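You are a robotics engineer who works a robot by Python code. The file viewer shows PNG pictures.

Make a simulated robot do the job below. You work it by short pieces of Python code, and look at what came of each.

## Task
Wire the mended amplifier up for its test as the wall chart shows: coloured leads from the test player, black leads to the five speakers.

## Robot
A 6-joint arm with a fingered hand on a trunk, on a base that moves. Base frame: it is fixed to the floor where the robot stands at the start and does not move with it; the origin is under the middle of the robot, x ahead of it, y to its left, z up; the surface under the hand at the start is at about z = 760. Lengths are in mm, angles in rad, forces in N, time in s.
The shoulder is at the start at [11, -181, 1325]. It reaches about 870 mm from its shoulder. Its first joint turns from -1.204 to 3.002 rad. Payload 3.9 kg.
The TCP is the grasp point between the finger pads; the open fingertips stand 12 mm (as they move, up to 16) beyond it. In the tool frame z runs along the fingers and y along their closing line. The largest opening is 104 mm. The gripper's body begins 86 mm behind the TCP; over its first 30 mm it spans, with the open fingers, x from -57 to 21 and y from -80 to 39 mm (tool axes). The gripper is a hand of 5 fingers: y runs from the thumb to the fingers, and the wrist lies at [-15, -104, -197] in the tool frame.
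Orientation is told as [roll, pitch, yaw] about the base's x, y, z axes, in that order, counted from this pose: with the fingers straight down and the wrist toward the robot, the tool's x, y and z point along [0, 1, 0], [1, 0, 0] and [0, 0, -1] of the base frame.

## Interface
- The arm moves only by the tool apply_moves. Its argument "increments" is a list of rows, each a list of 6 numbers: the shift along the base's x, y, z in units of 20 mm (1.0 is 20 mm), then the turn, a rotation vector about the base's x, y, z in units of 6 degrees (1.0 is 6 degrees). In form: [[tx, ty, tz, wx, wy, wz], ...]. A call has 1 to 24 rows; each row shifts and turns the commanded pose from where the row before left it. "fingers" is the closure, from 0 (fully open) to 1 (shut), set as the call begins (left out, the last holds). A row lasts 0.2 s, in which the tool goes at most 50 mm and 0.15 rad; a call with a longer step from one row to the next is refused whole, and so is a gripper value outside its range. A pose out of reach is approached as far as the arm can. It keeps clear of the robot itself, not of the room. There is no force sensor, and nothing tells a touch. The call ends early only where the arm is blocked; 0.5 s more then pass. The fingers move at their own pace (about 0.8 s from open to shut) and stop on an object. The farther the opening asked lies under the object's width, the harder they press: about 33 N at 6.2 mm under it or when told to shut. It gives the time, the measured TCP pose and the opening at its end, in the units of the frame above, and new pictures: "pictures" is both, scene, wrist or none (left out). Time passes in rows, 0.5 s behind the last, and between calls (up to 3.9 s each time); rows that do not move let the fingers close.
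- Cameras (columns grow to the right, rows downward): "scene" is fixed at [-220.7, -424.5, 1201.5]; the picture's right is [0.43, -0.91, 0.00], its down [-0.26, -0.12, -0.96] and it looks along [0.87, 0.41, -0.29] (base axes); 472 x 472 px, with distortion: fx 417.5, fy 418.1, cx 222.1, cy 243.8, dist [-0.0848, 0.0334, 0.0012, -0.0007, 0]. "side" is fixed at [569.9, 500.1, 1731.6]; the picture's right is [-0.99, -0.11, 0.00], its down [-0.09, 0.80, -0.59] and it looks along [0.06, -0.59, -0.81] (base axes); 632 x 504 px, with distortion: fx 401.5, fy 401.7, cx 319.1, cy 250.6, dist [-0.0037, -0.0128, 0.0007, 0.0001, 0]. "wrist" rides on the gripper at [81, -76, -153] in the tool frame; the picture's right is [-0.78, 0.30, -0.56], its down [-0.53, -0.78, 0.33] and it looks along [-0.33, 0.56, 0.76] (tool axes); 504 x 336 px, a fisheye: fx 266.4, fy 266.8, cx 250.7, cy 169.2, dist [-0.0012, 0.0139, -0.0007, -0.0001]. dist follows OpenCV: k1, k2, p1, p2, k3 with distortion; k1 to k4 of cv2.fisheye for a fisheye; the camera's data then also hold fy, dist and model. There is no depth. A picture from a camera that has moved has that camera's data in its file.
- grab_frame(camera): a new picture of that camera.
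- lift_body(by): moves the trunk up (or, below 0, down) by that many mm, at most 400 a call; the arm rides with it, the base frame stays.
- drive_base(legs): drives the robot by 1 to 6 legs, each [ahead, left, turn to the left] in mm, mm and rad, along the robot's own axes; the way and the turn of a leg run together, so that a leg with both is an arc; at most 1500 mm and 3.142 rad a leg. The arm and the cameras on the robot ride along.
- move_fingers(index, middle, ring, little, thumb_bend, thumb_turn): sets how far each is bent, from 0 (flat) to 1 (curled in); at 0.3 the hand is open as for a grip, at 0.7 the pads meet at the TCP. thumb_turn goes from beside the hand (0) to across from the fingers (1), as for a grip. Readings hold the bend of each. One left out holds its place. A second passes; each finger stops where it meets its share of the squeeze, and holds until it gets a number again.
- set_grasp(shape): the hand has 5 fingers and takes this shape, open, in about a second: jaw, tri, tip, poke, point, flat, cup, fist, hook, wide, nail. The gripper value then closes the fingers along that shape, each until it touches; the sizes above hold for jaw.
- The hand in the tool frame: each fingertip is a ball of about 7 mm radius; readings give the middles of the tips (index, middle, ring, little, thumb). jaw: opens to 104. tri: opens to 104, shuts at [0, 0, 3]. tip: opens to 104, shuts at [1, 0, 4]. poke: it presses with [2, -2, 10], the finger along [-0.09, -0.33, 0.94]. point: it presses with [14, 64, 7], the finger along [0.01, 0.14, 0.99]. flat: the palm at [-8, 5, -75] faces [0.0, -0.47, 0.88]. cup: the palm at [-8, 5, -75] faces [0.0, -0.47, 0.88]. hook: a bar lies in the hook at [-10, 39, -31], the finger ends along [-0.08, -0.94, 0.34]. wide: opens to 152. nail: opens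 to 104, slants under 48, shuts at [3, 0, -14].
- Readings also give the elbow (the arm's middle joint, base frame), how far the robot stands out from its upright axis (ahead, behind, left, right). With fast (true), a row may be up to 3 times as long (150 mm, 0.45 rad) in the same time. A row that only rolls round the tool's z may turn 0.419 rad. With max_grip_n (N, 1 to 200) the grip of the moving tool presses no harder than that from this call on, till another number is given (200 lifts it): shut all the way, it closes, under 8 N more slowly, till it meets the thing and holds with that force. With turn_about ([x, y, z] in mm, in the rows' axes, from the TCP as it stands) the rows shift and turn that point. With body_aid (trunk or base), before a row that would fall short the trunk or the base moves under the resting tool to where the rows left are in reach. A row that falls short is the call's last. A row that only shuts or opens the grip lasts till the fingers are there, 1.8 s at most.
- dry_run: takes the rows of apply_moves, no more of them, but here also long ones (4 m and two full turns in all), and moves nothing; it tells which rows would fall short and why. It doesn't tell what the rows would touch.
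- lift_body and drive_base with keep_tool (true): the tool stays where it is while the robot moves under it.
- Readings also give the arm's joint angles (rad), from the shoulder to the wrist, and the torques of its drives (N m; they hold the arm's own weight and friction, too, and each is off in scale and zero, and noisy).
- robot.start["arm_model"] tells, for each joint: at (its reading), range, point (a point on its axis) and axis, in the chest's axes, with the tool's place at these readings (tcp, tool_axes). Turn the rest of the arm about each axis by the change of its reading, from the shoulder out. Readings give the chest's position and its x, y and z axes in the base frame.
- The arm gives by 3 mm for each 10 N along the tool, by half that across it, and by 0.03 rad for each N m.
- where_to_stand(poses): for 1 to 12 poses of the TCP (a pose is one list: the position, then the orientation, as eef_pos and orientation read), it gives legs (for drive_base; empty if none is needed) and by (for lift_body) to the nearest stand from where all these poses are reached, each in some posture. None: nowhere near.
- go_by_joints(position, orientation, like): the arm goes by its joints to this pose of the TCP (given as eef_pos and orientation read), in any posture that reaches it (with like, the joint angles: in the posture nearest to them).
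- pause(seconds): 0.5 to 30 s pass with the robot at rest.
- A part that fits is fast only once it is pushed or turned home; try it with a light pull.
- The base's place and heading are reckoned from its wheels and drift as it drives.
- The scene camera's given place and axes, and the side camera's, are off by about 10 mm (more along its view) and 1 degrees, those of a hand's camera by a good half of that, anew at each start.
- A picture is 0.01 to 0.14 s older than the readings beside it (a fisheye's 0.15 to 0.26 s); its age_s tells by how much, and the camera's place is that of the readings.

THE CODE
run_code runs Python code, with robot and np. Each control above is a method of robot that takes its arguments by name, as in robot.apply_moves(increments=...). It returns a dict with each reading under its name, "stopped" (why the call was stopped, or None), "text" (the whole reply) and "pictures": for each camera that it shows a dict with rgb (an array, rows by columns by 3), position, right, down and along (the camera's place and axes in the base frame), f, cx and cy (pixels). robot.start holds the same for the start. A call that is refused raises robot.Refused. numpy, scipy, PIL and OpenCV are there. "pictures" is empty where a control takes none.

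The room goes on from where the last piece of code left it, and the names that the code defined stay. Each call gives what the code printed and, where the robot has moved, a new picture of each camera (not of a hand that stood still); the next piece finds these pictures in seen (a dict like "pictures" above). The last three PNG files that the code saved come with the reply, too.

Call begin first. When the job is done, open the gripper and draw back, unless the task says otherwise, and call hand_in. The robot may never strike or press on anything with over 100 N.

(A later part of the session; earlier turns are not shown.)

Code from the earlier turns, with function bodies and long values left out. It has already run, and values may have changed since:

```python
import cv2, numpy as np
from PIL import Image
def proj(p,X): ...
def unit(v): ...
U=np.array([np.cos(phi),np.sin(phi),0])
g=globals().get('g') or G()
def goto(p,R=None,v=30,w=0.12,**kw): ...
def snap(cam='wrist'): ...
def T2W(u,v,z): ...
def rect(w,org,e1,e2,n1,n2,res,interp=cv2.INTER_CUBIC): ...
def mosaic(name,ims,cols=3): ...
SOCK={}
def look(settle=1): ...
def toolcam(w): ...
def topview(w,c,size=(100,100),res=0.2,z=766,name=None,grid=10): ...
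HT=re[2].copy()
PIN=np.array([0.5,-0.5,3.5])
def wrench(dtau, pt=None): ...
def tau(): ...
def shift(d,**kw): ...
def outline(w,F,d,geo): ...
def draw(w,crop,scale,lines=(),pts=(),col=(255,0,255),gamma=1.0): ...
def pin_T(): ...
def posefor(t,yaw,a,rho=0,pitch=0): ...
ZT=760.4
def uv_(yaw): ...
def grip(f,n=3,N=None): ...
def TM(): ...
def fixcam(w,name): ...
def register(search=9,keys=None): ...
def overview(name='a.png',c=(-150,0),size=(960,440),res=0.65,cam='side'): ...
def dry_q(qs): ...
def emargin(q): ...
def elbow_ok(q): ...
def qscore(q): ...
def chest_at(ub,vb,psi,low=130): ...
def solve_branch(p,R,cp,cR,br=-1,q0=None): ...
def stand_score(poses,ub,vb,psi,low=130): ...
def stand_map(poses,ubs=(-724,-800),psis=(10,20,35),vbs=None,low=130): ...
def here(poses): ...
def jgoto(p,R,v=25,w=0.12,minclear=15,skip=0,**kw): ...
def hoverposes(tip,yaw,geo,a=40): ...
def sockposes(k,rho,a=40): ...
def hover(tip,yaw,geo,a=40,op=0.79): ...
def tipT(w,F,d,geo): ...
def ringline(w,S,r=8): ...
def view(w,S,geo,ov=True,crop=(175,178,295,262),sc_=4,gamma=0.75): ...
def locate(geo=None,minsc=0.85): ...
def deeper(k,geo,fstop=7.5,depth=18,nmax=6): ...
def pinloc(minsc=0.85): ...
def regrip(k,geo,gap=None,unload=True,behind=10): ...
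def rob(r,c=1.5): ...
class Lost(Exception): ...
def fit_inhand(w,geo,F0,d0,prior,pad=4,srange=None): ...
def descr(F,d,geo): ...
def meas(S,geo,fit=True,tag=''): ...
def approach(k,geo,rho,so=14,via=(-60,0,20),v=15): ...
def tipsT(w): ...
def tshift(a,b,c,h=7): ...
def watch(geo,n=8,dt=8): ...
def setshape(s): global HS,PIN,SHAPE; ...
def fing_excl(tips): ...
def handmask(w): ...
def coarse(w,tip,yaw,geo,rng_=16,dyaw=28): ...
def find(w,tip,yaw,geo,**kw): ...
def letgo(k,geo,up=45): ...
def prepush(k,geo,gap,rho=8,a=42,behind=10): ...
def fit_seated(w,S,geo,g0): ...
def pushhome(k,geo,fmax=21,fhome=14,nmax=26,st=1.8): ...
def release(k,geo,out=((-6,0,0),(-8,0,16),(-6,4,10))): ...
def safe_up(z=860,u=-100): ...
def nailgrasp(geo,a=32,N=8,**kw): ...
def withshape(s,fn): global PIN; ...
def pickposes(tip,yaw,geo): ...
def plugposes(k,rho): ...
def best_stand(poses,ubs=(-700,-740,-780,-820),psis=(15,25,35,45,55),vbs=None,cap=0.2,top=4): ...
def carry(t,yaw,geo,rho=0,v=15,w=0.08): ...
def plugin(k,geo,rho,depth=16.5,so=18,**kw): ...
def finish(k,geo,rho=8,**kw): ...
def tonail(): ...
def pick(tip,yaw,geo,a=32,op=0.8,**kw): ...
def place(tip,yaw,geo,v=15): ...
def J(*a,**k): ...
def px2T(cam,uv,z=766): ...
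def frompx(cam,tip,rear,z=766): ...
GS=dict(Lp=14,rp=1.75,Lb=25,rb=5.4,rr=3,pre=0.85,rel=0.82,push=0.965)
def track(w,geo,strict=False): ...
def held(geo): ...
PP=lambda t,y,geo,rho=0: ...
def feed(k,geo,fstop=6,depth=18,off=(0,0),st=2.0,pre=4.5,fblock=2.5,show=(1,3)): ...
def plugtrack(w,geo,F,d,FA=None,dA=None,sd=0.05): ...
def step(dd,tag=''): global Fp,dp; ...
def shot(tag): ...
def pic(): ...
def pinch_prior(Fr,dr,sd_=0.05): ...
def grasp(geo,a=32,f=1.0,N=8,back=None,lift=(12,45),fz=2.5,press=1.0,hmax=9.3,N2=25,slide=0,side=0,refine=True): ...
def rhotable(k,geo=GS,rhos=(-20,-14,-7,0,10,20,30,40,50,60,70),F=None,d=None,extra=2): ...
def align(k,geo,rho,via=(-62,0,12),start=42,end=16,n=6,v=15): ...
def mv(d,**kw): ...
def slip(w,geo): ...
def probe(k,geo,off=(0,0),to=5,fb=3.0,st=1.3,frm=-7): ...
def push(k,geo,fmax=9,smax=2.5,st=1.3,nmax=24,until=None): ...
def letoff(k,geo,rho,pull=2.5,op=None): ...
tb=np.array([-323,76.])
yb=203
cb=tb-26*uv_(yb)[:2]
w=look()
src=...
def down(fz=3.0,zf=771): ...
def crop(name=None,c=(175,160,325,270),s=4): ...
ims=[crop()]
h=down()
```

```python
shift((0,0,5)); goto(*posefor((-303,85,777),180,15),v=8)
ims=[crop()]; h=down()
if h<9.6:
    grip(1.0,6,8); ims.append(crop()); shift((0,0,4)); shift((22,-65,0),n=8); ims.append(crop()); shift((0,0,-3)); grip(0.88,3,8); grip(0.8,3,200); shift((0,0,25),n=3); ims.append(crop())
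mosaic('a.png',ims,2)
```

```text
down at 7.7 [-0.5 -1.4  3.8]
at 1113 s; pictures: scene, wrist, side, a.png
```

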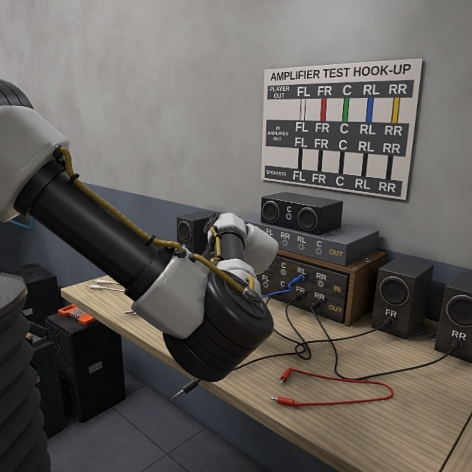

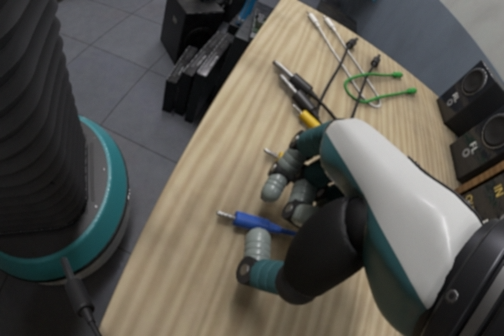

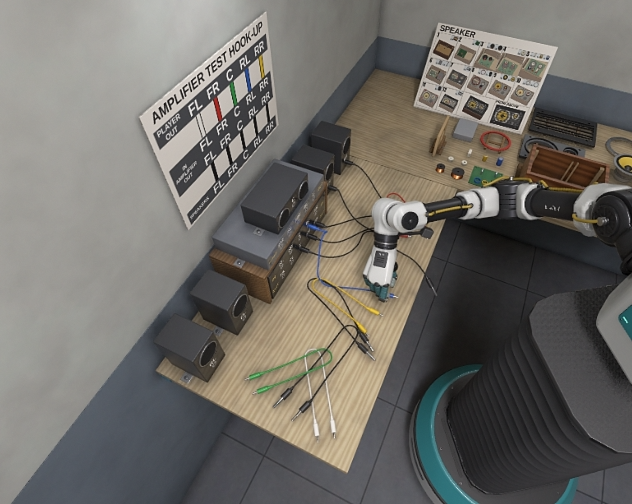

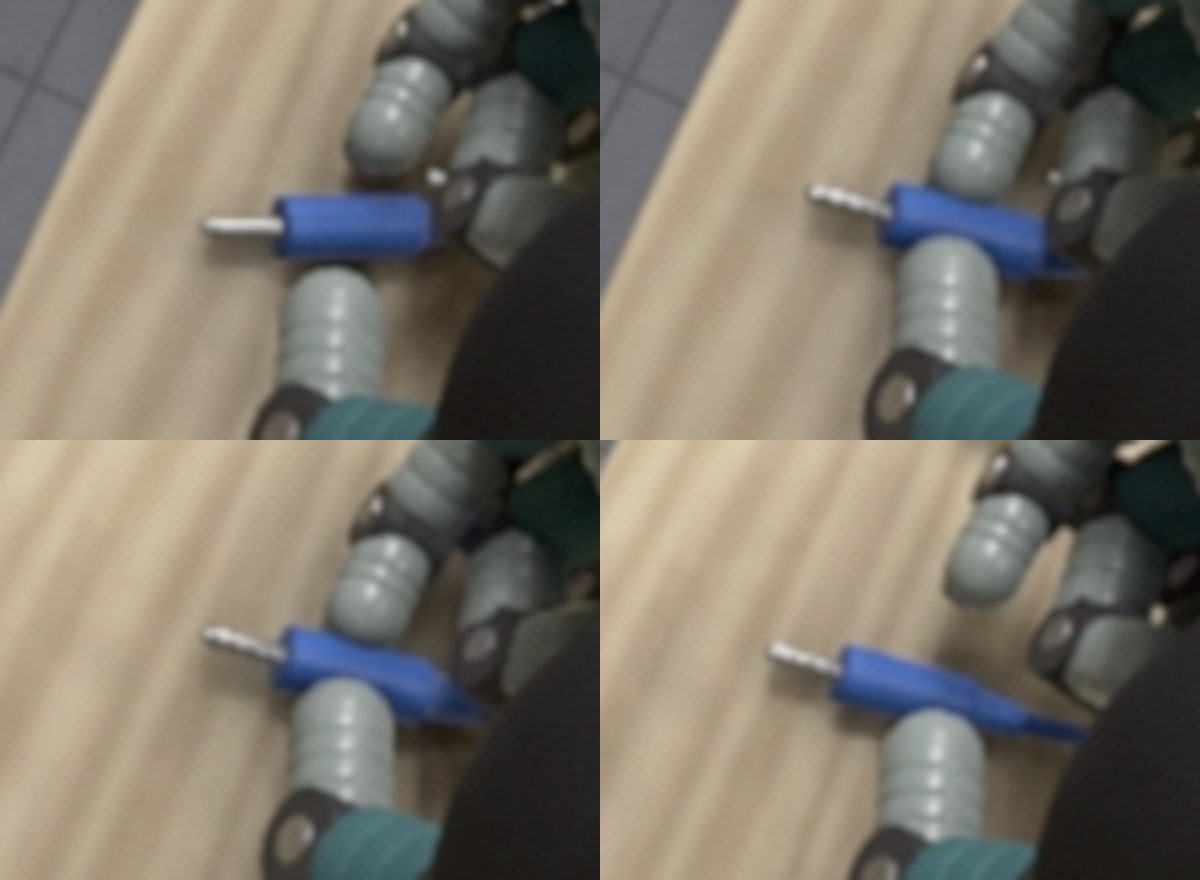

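```python
shift((0,0,25),n=3)
goto(*posefor((-245,70,815),178,30),v=15); w=look()
t,y=find(w,(-287,92),182,GS,rng_=16,dyaw=24)
topview(w,(-255,100),(220,170),0.2,name='a.png',grid=10)
overview('b.png',c=(-200,50),size=(560,400),res=0.6)
```

```text
coarse 0.45 [-290.5   87.4] 178.0 plug tip [-289.4   87.2] yaw 177.0 moved [ 1.1 -0.2] -1.0
at 1116 s; pictures: scene, wrist, side, a.png, b.png
```

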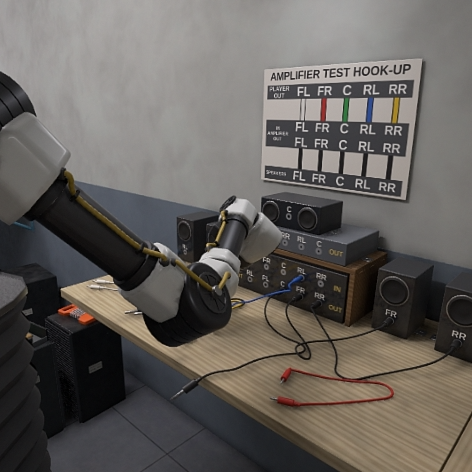

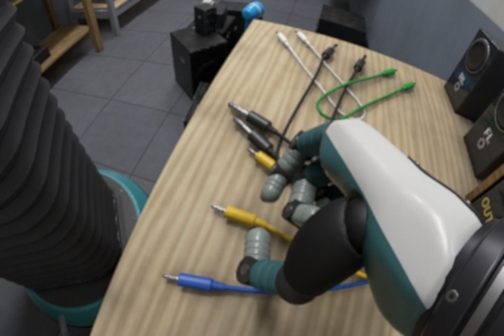

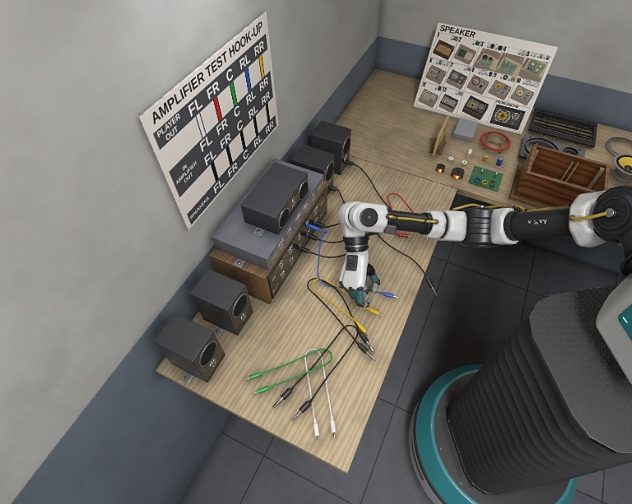

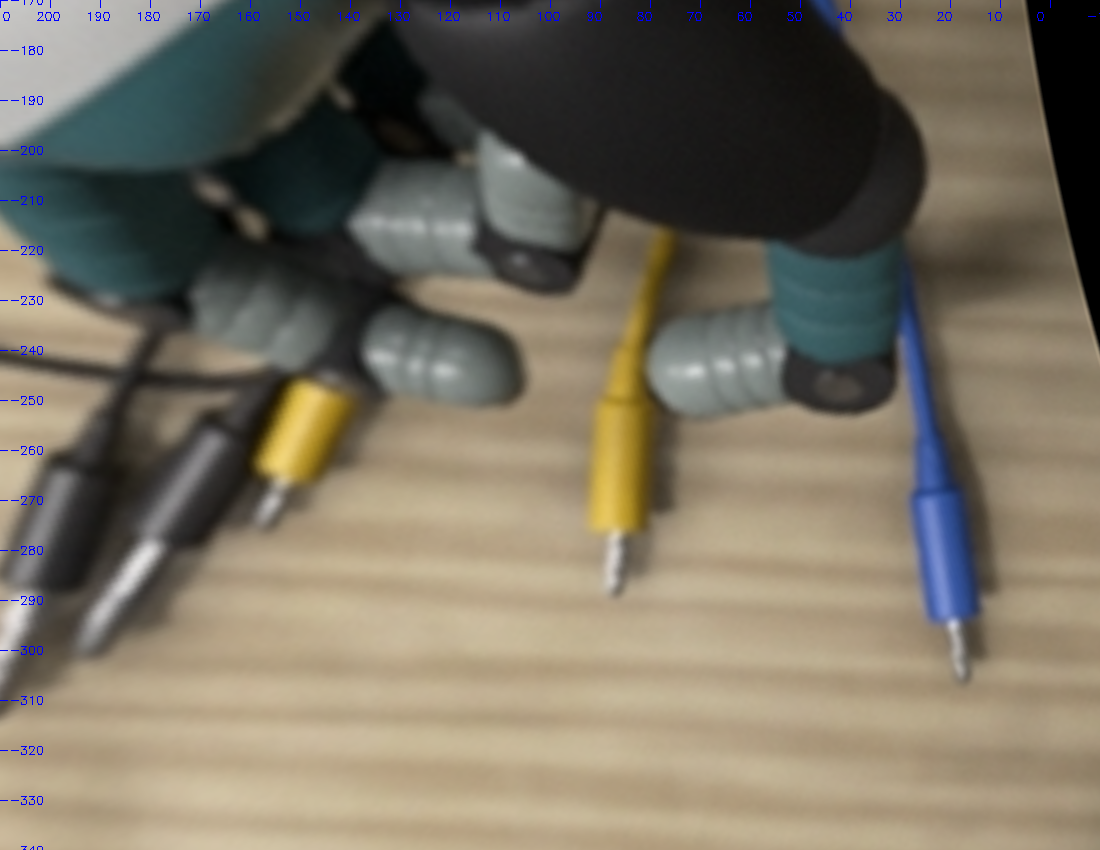

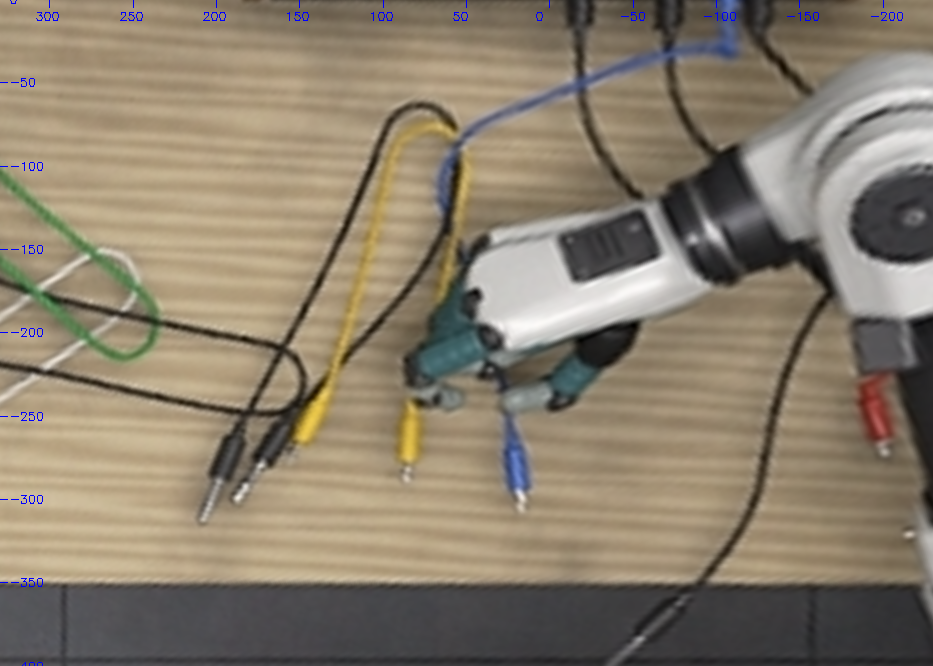

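```python
ok=grasp(GS,a=29,back=15.5)
```

```text
plug tip [-290.6   86.4] yaw 176.7 moved [-1.2 -0.7] -0.3
tilt 29 tips above table 7.5 rings 1 [ 0.3 -1.3  3.5]
tips [3.4, 9.8, -13.8] [3.1, -9.0, -16.0]
table tip [27.3 -1.1  1. ] F [15.3 -0.7 -5.6] tilt 28.9 side -1.9 rms 1.57 grip at 15.1, axis below 2.3
lift  tip [27.7 -1.8  1.4] F [15.7 -1.1 -5.2] tilt 28.9 side -2.8 rms 1.26 tips [  5.1   9.5 -13.5] [  3.1  -9.  -16. ]
lift  tip [27.7 -1.8  1.4] F [15.7 -1.2 -5.2] tilt 28.8 side -2.6 rms 1.34 tips [  5.1   9.5 -13.5] [  3.1  -9.  -16. ]
at 1130 s; pictures: scene, wrist, side, a.png
```

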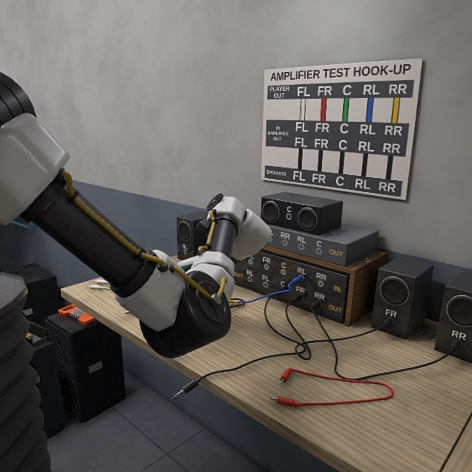

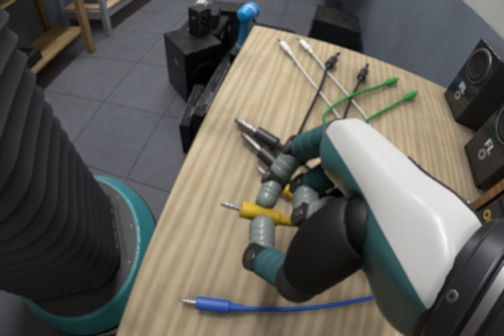

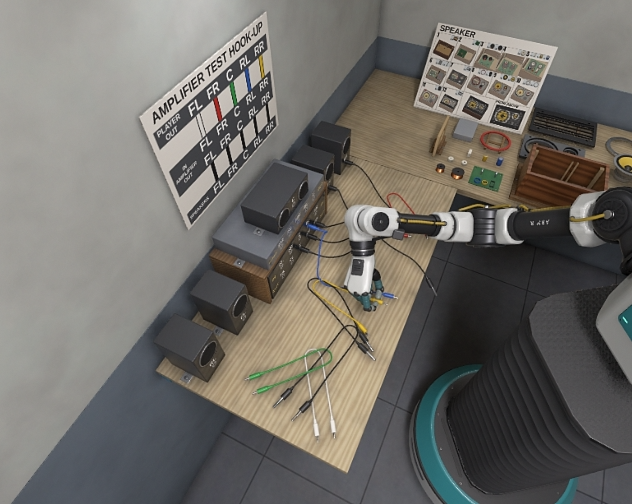

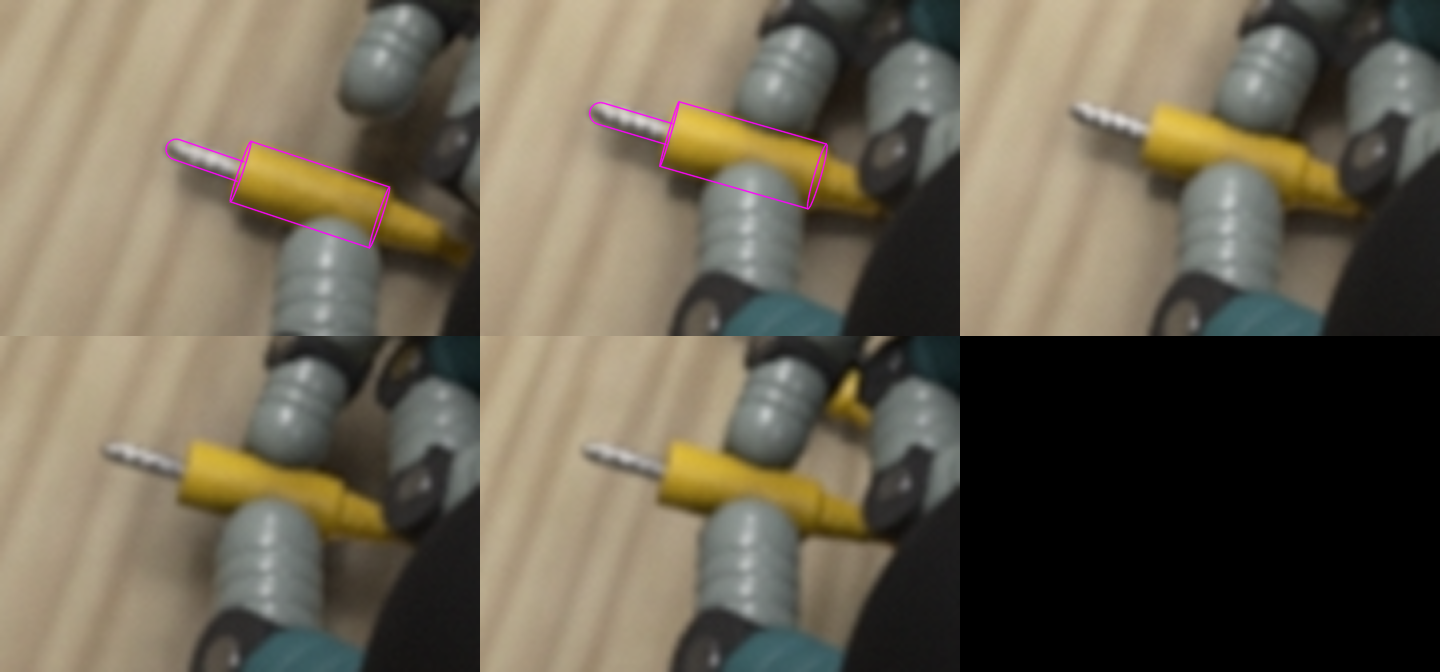

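```python
rhotable('iRR',rhos=(20,30,35,40,50))
carry((-215,15,830),150,GS)
carry((-165,15,830),100,GS)
carry((-150,-25,835),45,GS,rho=10)
carry((-110,-90,850),10,GS,rho=30)
est=align('iRR',GS,36)
```

```text
iRR 20:0.37/spk0 30:0.40/amp15 35:0.41/amp15 40:0.42/amp15 50:0.42/amp15
poor fit 6.24, kept the old pose
carry tip [27.7 -1.8  1.4] F [15.7 -1.2 -5.2] tilt 28.8 side -2.6 rms 6.24
carry tip [27.6  1.5  1.5] F [15.7  0.4 -5. ] tilt 28.8 side 4.5 rms 1.50
poor fit 4.74, kept the old pose
carry tip [27.6  1.5  1.5] F [15.7  0.4 -5. ] tilt 28.8 side 4.5 rms 4.74
poor fit 2.42, kept the old pose
carry tip [27.6  1.5  1.5] F [15.7  0.4 -5. ] tilt 28.8 side 4.5 rms 2.42
poor fit 2.51, kept the old pose
 rings 6 tip [27.6  1.5  1.5] F [15.7  0.4 -5. ] tilt 28.8 side 4.5 rms 2.51 | rel [-49.4  -2.3   1.6] ang [-0.  0.]
  rings 5 rel [-41.7   2.9  -0.5] est [-41.7   2.9  -0.5] bias [ 0.2 -1.8  0.3] tip [26.9 -0.2  1.9] F [14.9 -1.2 -4.7] tilt 28.7 side 4.2 rms 2.06
  rings 5 rel [-37.6  -1.    0.7] est [-37.5  -0.5   0.4] bias [ 0.1 -1.6  0.1] 
poor fit 2.21, kept the old pose
  rings 4 rel [-31.8  -0.5   0.3] est [-32.7  -0.2   0.1] bias [-0.5 -1.9  0.4] tip [26.9 -0.2  1.9] F [14.9 -1.2 -4.7] tilt 28.7 side 4.2 rms 2.21
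  rings 4 rel [-28.2  -0.1  -0.4] est [-28.3  -0.   -0.1] bias [ 0.4 -1.6  0.3] 
poor fit 2.64, kept the old pose
  rings 4 rel [-23.6   0.1  -0.3] est [-23.8  -0.2   0. ] bias [ 0.5 -1.6 -0.2] tip [26.9 -0.2  1.9] F [14.9 -1.2 -4.7] tilt 28.7 side 4.2 rms 2.64
  rings 4 rel [-19.    0.3  -0.6] est [-19.2   0.1  -0.3] bias [ 1.2 -1.  -0.9] 
poor fit 2.51, kept the old pose
  rings 4 rel [-15.9  -0.   -0.9] est [-15.2   0.1  -0.4] bias [ 1.1 -1.  -0.9] tip [26.9 -0.2  1.9] F [14.9 -1.2 -4.7] tilt 28.7 side 4.2 rms 2.51
ang [ 0.2 -0. ]
at 1158 s; pictures: scene, wrist, side, c.png, a.png
```

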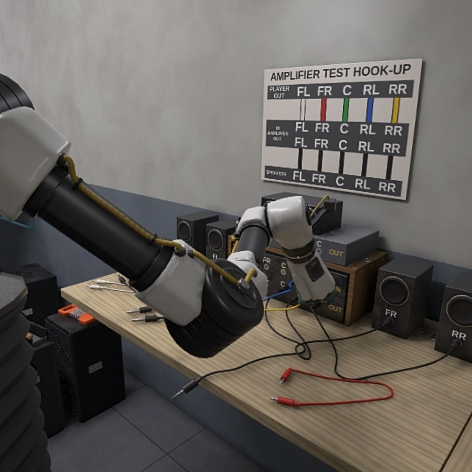

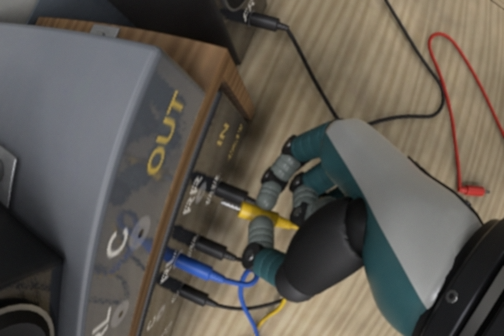

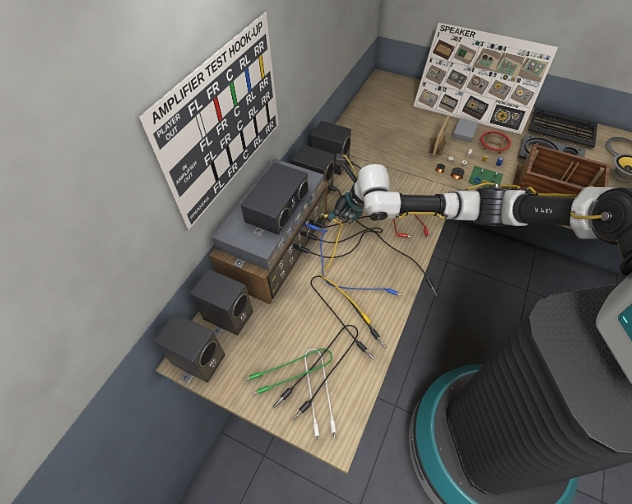

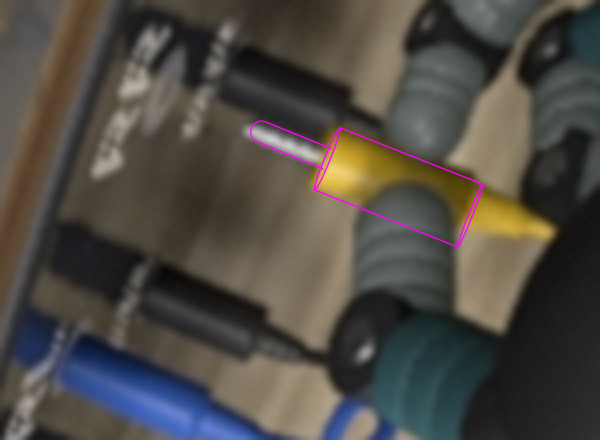

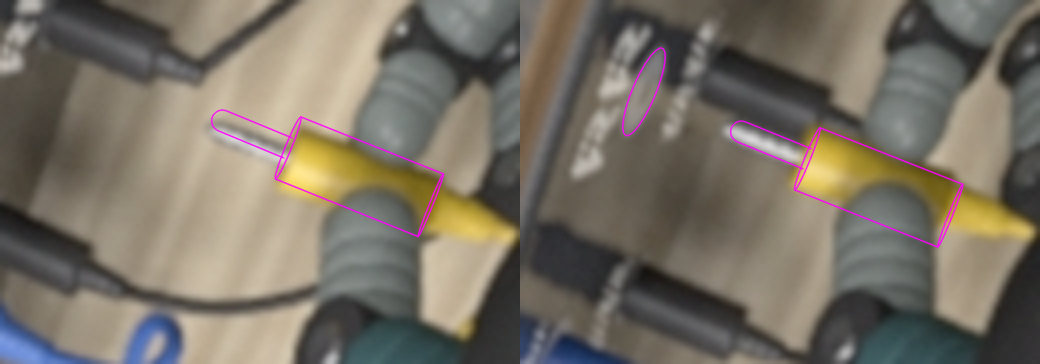

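```python
GS['rmsmax']=3.6
def tiltprof(ww,geo,F0,d0,tls=(10,15,20,25,30,35,40,45),sdv=0.05):
    out=[]
    for tl in tls:
        s0=(F0-PIN)@d0; C0=F0-s0*d0; v=unit(C0-HT); n=unit(np.cross(v,d0))
        dd=np.array([np.cos(np.radians(tl)),0,np.sin(np.radians(tl))]); dd[1]=-(n[0]*dd[0]+n[2]*dd[2])/n[1]; dd=unit(dd)
        pr=lambda F,d:np.array([((F-s0*d)-C0)@v/sdv,(np.degrees(np.arctan2(d[2],d[0]))-tl)/0.05])
        F,d,s=fit_inhand(ww,geo,C0+s0*dd,dd,pr); out.append('%d:%.3f(%.1f)'%(tl,s.rms,np.degrees(np.arcsin(d[1]))))
    print(' '.join(out))
w=look(0); track(w,GS); print(descr(g.F,g.d,GS))
tiltprof(g.wtab,GS,g.FA,g.dA); tiltprof(w,GS,g.F,g.d)
def strip(w,F,d,geo,res=0.1):
    tc=toolcam(w); C=F-5*d; v=unit(C-HT); e2=unit(np.cross(v,d)); e1=unit(np.cross(e2,v)); e1*=np.sign(e1@d)
    return rect(tc,C-4*e1,-e1,e2,int(60/res),int(26/res),res)
mosaic('a.png',[strip(g.wtab,g.FA,g.dA,GS),strip(w,g.F,g.d,GS),draw(w,(205,188,305,232),6,outline(toolcam(w),g.F,g.d,GS))[:260]],1)
print(g.r['fingertips'])
```

```text
tip [27.6 -0.   2.3] F [15.6 -1.1 -4.3] tilt 28.7 side 4.4 rms 2.30
10:2.548(-9.7) 15:2.085(-7.6) 20:1.743(-5.5) 25:1.595(-3.7) 30:1.576(-1.4) 35:1.623(0.6) 40:1.774(2.6) 45:1.975(4.7)
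10:2.439(-1.5) 15:2.202(-0.7) 20:2.144(0.4) 25:2.242(2.9) 30:2.333(4.7) 35:2.463(7.0) 40:2.644(8.6) 45:2.856(11.1)
[[5.0, 11.1, -13.5], [-8.4, -2.0, -59.3], [-25.1, -3.5, -66.3], [-36.7, -5.5, -71.3], [3.7, -9.5, -15.2]]
at 1158 s; pictures: a.png
```

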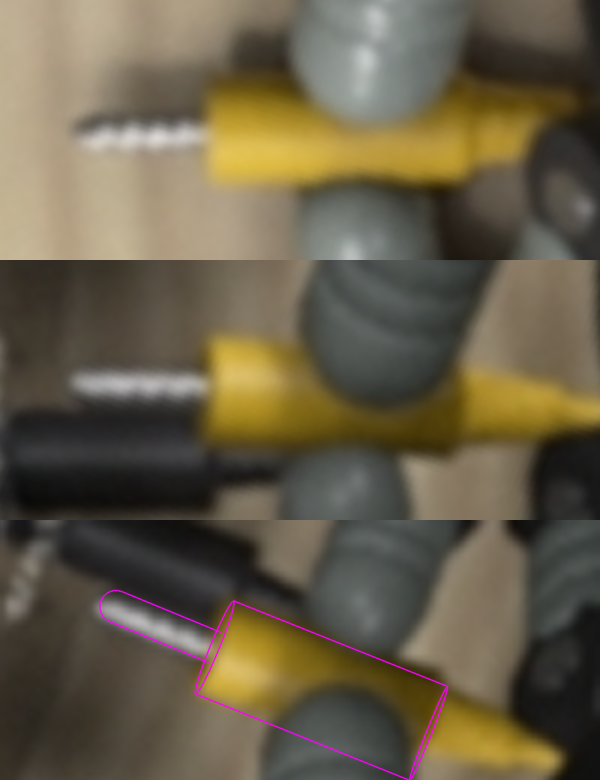

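```python
db=unit([np.cos(np.radians(31.1)),0.01,np.sin(np.radians(31.1))]); Fb=np.array([12.2,-2,-6.2])
g.bluefw=g.fw
for i in (0,2): tiltprof(g.fw[i],GS,Fb,db)
ws=look(0); tiltprof(ws,GS,g.F,g.d); tiltprof(ws,GS,g.F,g.d,sdv=1.0)
mosaic('a.png',[strip(g.fw[0],Fb,db,GS),strip(ws,g.F,g.d,GS)],1)
ims=[]
for c in ('side','scene'):
    wf=fixcam(snap(c),c); X=g.p+g.R@g.F; q=proj(wf,X)[0]
    ims.append(draw(wf,(q[0]-30,q[1]-25,q[0]+30,q[1]+25),10,outline(wf,X,g.R@g.d,GS)))
mosaic('b.png',ims,2)
```

```text
10:1.992(-6.2) 15:1.554(-4.6) 20:1.245(-3.0) 25:1.144(-1.4) 30:1.165(0.9) 35:1.209(2.9) 40:1.322(4.9) 45:1.442(7.1)
10:1.983(-5.9) 15:1.569(-4.1) 20:1.301(-2.6) 25:1.223(-0.8) 30:1.215(1.4) 35:1.224(3.1) 40:1.326(5.2) 45:1.473(7.2)
10:2.498(-1.5) 15:2.256(-0.7) 20:2.201(0.4) 25:2.303(3.0) 30:2.398(4.8) 35:2.540(6.7) 40:2.733(8.8) 45:2.944(11.2)
10:2.478(-2.2) 15:2.233(-1.0) 20:2.172(0.2) 25:2.272(2.6) 30:2.388(4.6) 35:2.537(6.9) 40:2.733(8.6) 45:2.953(11.1)
at 1158 s; pictures: a.png, b.png
```

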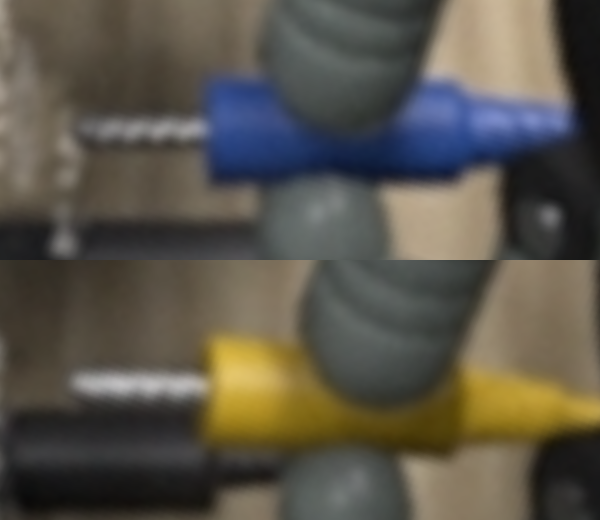

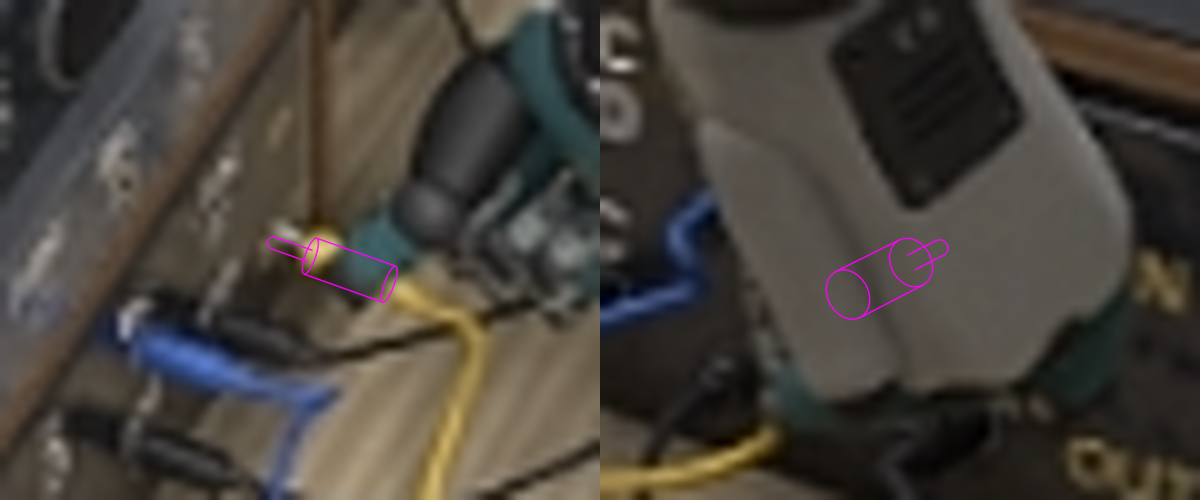

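```python
src='''
def avgsnap(cam,n=4):
    ws=[snap(cam) for i in range(n)]; w=fixcam(ws[0],cam); w['rgb']=np.mean([x['rgb'].astype(np.float32) for x in ws],0); return w
def sstrip(wf,X,d,res=0.25,L=(-50,22),H=16):
    v=unit(X-wf['position']); e2=unit(np.cross(v,d)); e2*=np.sign(e2[2]); n1=int((L[1]-L[0])/res)
    im=rect(wf,X+d*(L[0]+L[1])/2,-d,-e2,n1,int(2*H/res),res); return im,e2
def showstrip(im,res=0.25,L=(-50,22),H=16,sc=3):
    o=cv2.resize(np.clip(255*(np.clip(im,0,255)/255)**0.75,0,255).astype(np.uint8),None,fx=sc,fy=sc,interpolation=cv2.INTER_CUBIC); h,w=o.shape[:2]
    for s in (13.7,0,-25.3,-37):
        x=int((L[1]-s)/res*sc); cv2.line(o,(x,0),(x,14),(255,0,255),1); cv2.line(o,(x,h-14),(x,h),(255,0,255),1)
    for x in range(0,w,16): cv2.line(o,(x,h//2),(x+3,h//2),(255,0,255),1)
    return o
'''
open('lib31.py','w').write(src); exec(src)
wf=avgsnap('side',5); w=locate(GS)
X=w['p']+w['R']@g.F; d=w['R']@g.d
im1,e2=sstrip(wf,X,d); im2,e2b=sstrip(wf,T2W(*SOCK['iRL']),U); im3,_=sstrip(wf,T2W(*SOCK['oRR']),U)
print(TM().T@e2,TM().T@unit(X-w['position']), e2@unit(X-w['position']))
mosaic('a.png',[showstrip(im1),showstrip(im2),showstrip(im3)],1)
```

```text
[ 0.   -0.79  0.62] [ 0.09  0.19 -0.98] -0.7535116917109246
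at 1159 s; pictures: scene, wrist, side, a.png
```

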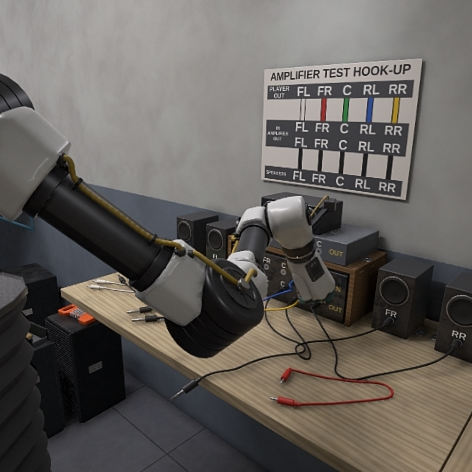

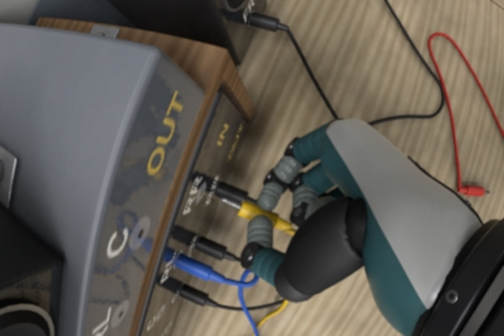

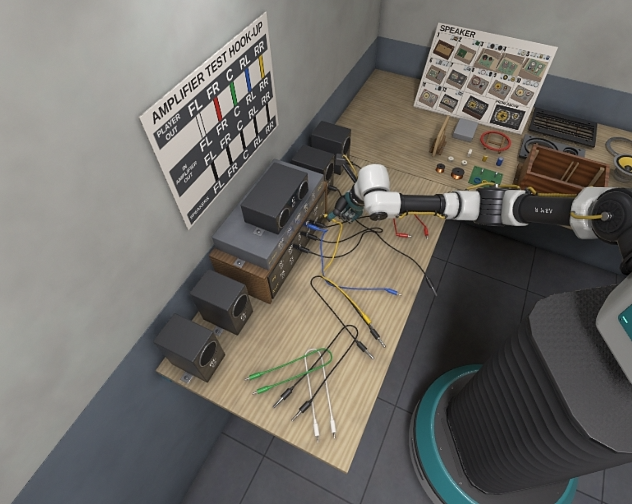

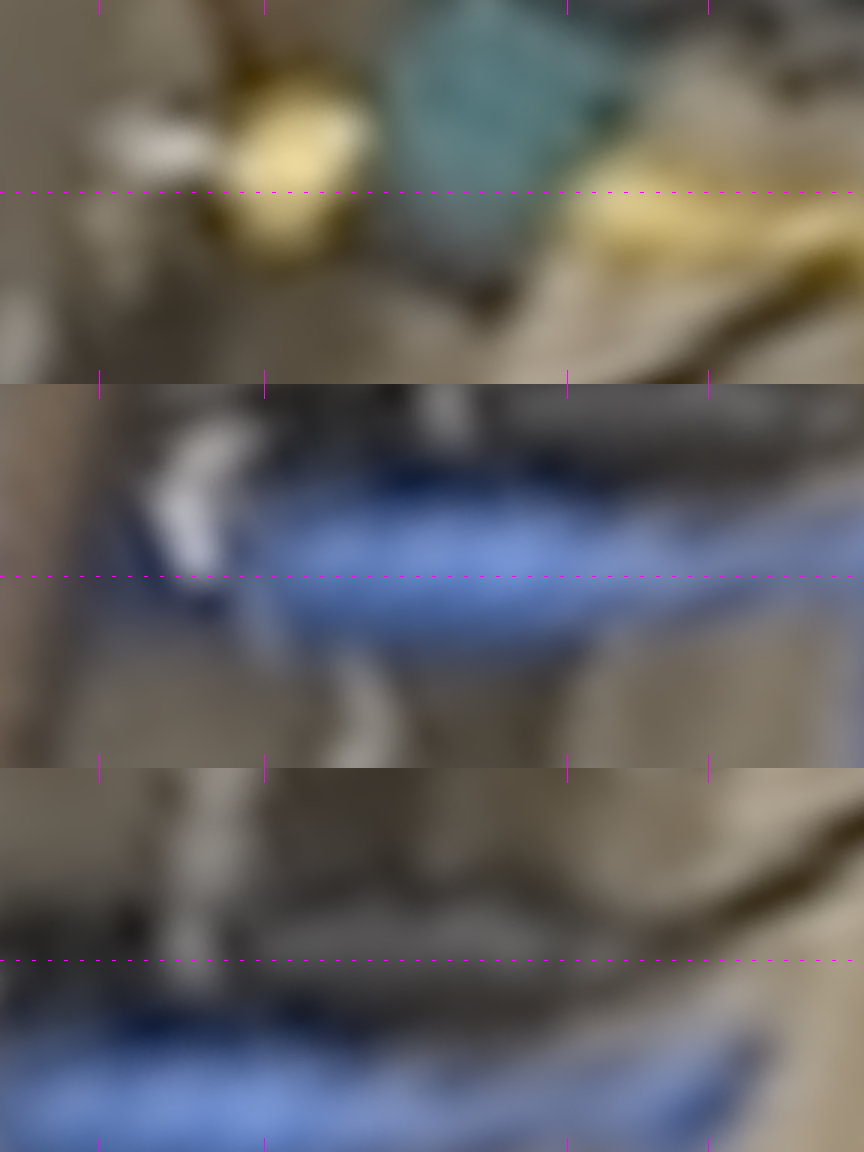

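```python
src='''
def settilt(tl,geo,dv=0.0):
    s0=(g.F-PIN)@g.d; C0=g.F-s0*g.d; v=unit(C0-HT); n=unit(np.cross(v,g.d)); C0=C0+dv*v
    dd=np.array([np.cos(np.radians(tl)),0,np.sin(np.radians(tl))]); dd[1]=-(n[0]*dd[0]+n[2]*dd[2])/n[1]; dd=unit(dd)
    g.FA,g.dA=C0+s0*dd,dd; g.F,g.d=g.FA.copy(),dd.copy(); track(look(0),geo); print('set',descr(g.F,g.d,geo))
def sidecheck(geo,ref='iRL',name='b.png'):
    wf=avgsnap('side',4); w=locate(geo); X=w['p']+w['R']@g.F; d=w['R']@g.d
    im1,e2=sstrip(wf,X,d); im2,_=sstrip(wf,T2W(*SOCK[ref]),U); print('side gain %.2f'%(-e2@unit(X-w['position'])))
    mosaic(name,[showstrip(im1),showstrip(im2)],1)
'''
open('lib31.py','a').write(src); exec(src)
settilt(20,GS)
rhotable('iRR',rhos=(30,35,40,45,50,60))
```

```text
set tip [29.9  0.1 -1.5] F [17.1 -1.1 -6.2] tilt 19.9 side 5.0 rms 2.46
iRR 30:0.39/amp3 35:0.39/amp3 40:0.40/amp3 45:0.40/amp3 50:0.39/amp3 60:0.37/amp3
at 1159 s; pictures: none, as the robot has not moved
```

```python
w=look(0); tiltprof(w,GS,g.F,g.d,tls=(0,5,10,15,20,25,30))
mosaic('a.png',[draw(x,(205,185,305,245),6,outline(toolcam(w),g.F,g.d,GS),gamma=0.8) for x in (g.wal,ws,w)],3)
sidecheck(GS)
print(g.r['fingertips'],g.r['time'])
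overview('c.png',c=(-170,20),size=(500,360),res=0.5)
```

```text
0:3.507(-0.2) 5:3.010(2.0) 10:2.619(2.5) 15:2.383(3.6) 20:2.326(4.7) 25:2.386(7.3) 30:2.457(9.3)
side gain 0.73
[[3.4, 9.3, -14.0], [-8.4, -2.0, -59.3], [-25.1, -3.5, -66.3], [-36.7, -5.5, -71.3], [5.2, -9.9, -15.2]] 1159.2
at 1159 s; pictures: scene, wrist, side, a.png, b.png, c.png
```

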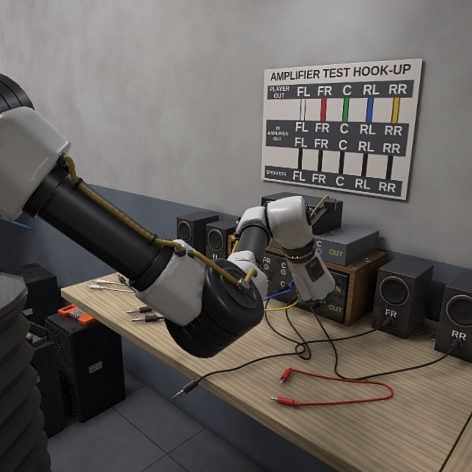

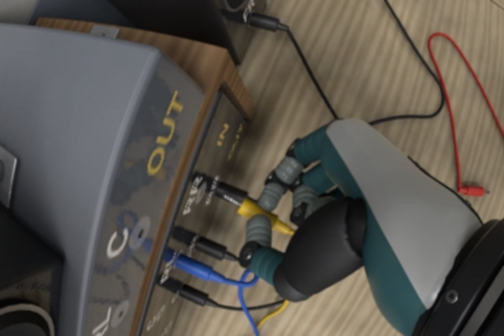

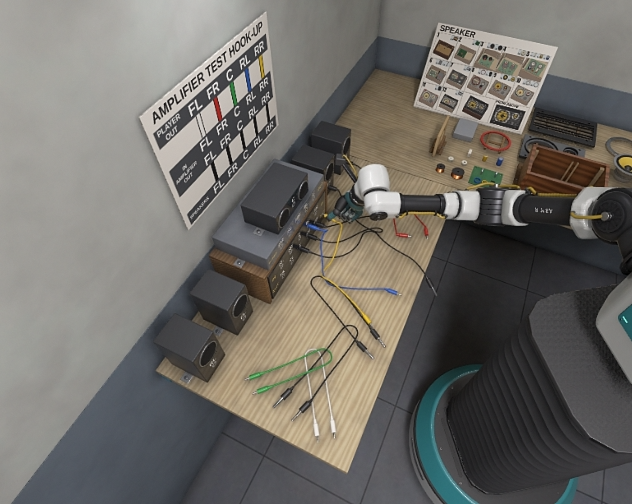

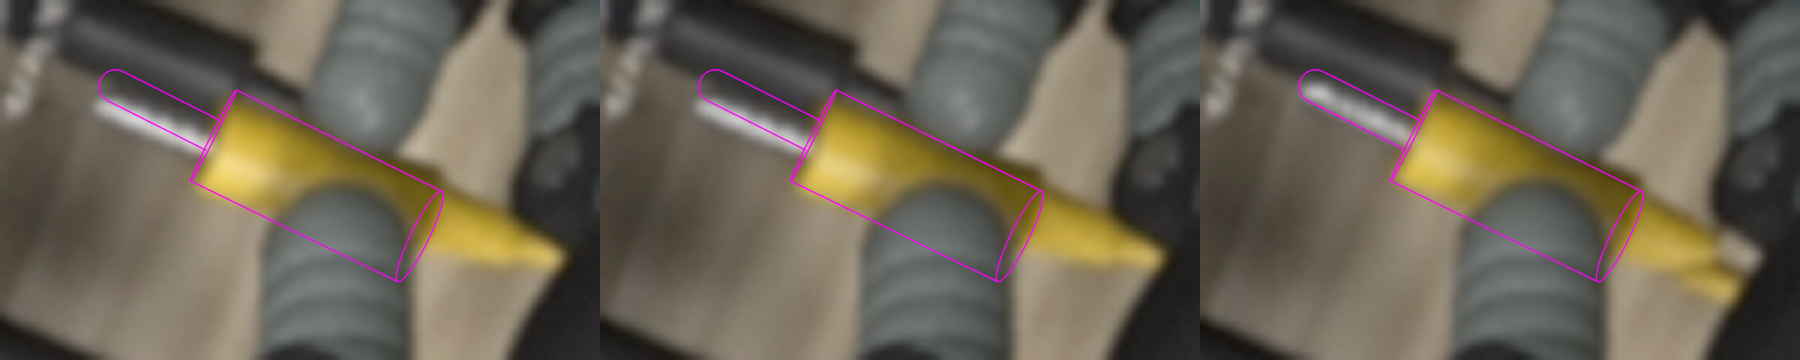

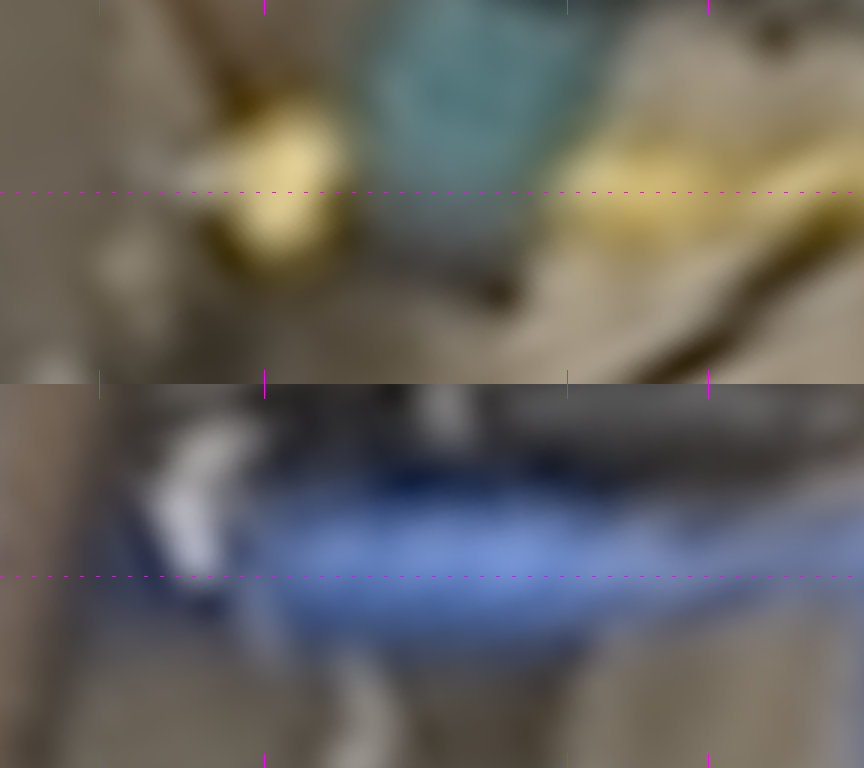

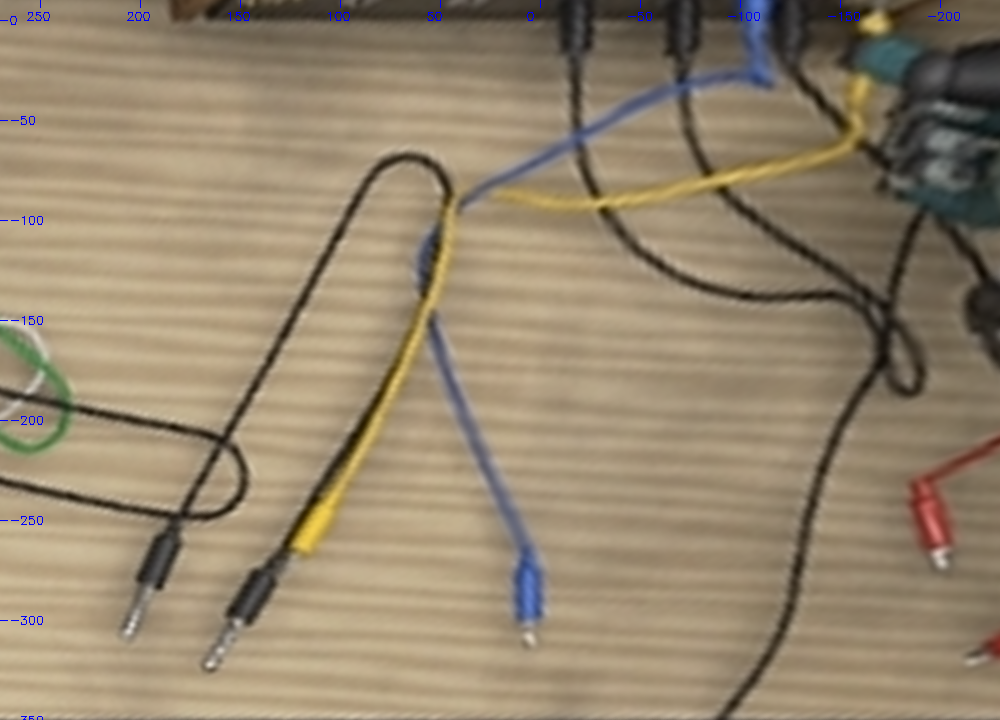

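```python
ims=[]
for i in range(8):
    w=look(2); F,d,s=fit_inhand(w,GS,g.F,g.d,pinch_prior(g.FA,g.dA)); print(g.r['time'],descr(F,d,GS),g.r['opening']); ims.append(draw(w,(205,185,305,245),4,gamma=0.8))
mosaic('a.png',ims,4)
```

```text
1159.9 tip [29.8  3.7 -1.4] F [17.2  0.9 -6. ] tilt 20.0 side 11.9 rms 2.47 5.5
1160.4 tip [29.7  3.2 -1.5] F [17.   0.6 -6.1] tilt 20.0 side 11.0 rms 2.27 5.6
1160.9 tip [29.7  3.2 -1.5] F [17.   0.6 -6.1] tilt 20.0 side 11.1 rms 2.33 5.6
1161.4 tip [29.6  3.3 -1.5] F [17.   0.6 -6.1] tilt 20.0 side 11.3 rms 2.47 5.6
1161.9 tip [29.7  2.9 -1.5] F [17.1  0.4 -6.1] tilt 20.0 side 10.6 rms 2.83 5.0
1162.4 tip [29.4 -0.7 -1.7] F [16.6 -1.6 -6.3] tilt 20.0 side 3.9 rms 2.68 5.0
1162.9 tip [29.4 -0.7 -1.7] F [16.6 -1.6 -6.3] tilt 20.0 side 3.8 rms 2.38 5.0
1163.4 tip [29.4 -0.7 -1.7] F [16.6 -1.6 -6.3] tilt 20.0 side 3.8 rms 2.57 5.0
at 1163 s; pictures: scene, wrist, side, a.png
```

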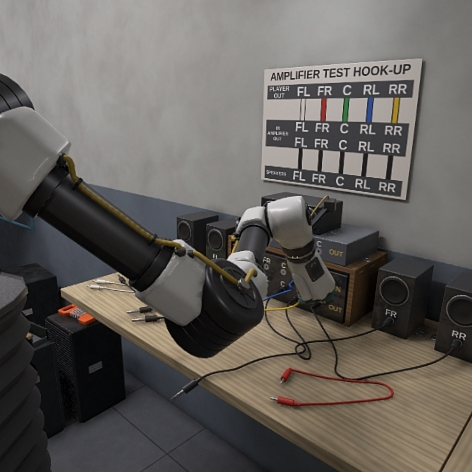

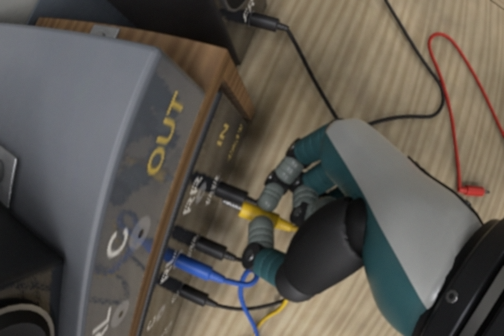

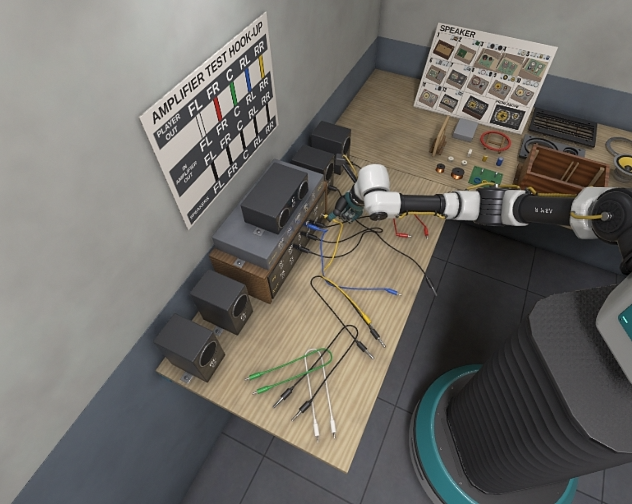

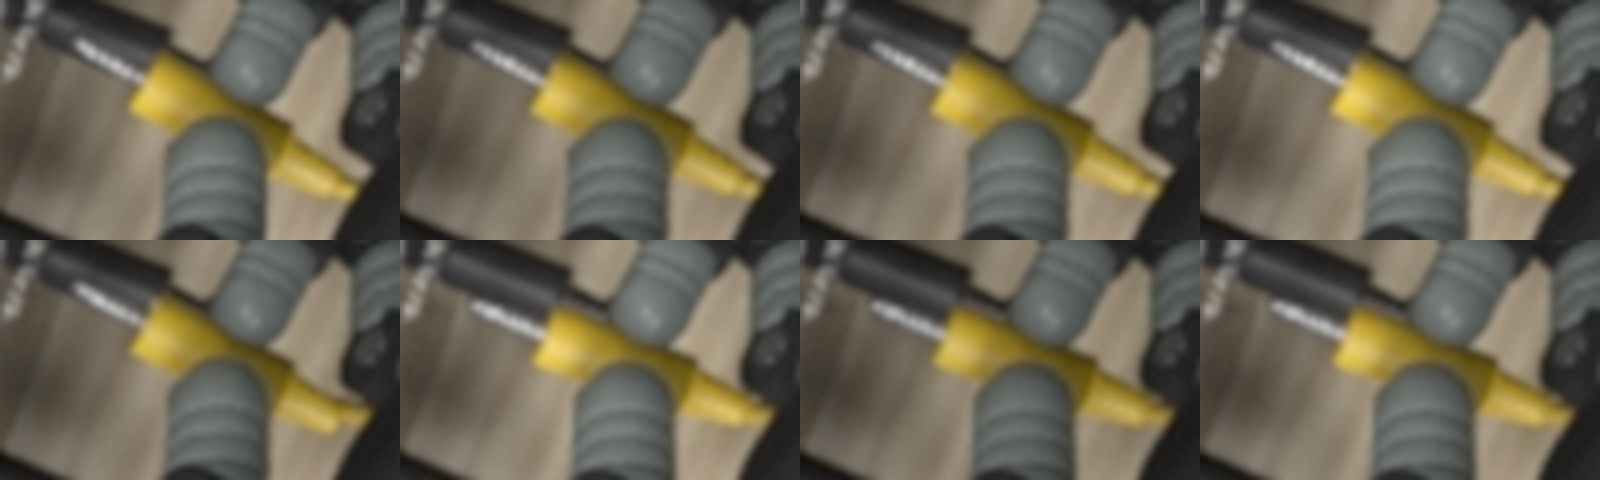

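```python
grip(1.0,4,15); ims=[]
for i in range(6):
    w=look(3); F,d,s=fit_inhand(w,GS,g.F,g.d,pinch_prior(g.FA,g.dA)); print(g.r['time'],descr(F,d,GS),g.r['opening']); ims.append(draw(w,(205,185,305,245),4,gamma=0.8))
g.F,g.d=F,d
mosaic('a.png',ims,3); tiltprof(w,GS,g.F,g.d,tls=(5,10,15,20,25,30,35)); sidecheck(GS)
```

```text
1165.1 tip [29.1 -2.5 -1.7] F [16.3 -2.7 -6.4] tilt 20.1 side 0.5 rms 2.20 5.5
1165.8 tip [29.1 -2.4 -1.7] F [16.2 -2.6 -6.4] tilt 20.1 side 0.7 rms 2.10 5.5
1166.5 tip [29.1 -2.5 -1.7] F [16.3 -2.6 -6.4] tilt 20.1 side 0.4 rms 2.25 5.5
1167.2 tip [29.1 -2.6 -1.7] F [16.3 -2.7 -6.4] tilt 20.1 side 0.4 rms 2.23 5.5
1167.9 tip [29.1 -2.6 -1.7] F [16.3 -2.6 -6.4] tilt 20.1 side 0.4 rms 2.38 5.5
1168.6 tip [29.1 -2.5 -1.7] F [16.3 -2.6 -6.4] tilt 20.1 side 0.5 rms 2.18 5.5
5:3.005(-2.0) 10:2.581(-0.5) 15:2.297(-0.2) 20:2.178(0.5) 25:2.232(2.7) 30:2.273(4.8) 35:2.358(6.8)
side gain 0.74
at 1169 s; pictures: scene, wrist, side, a.png, b.png
```

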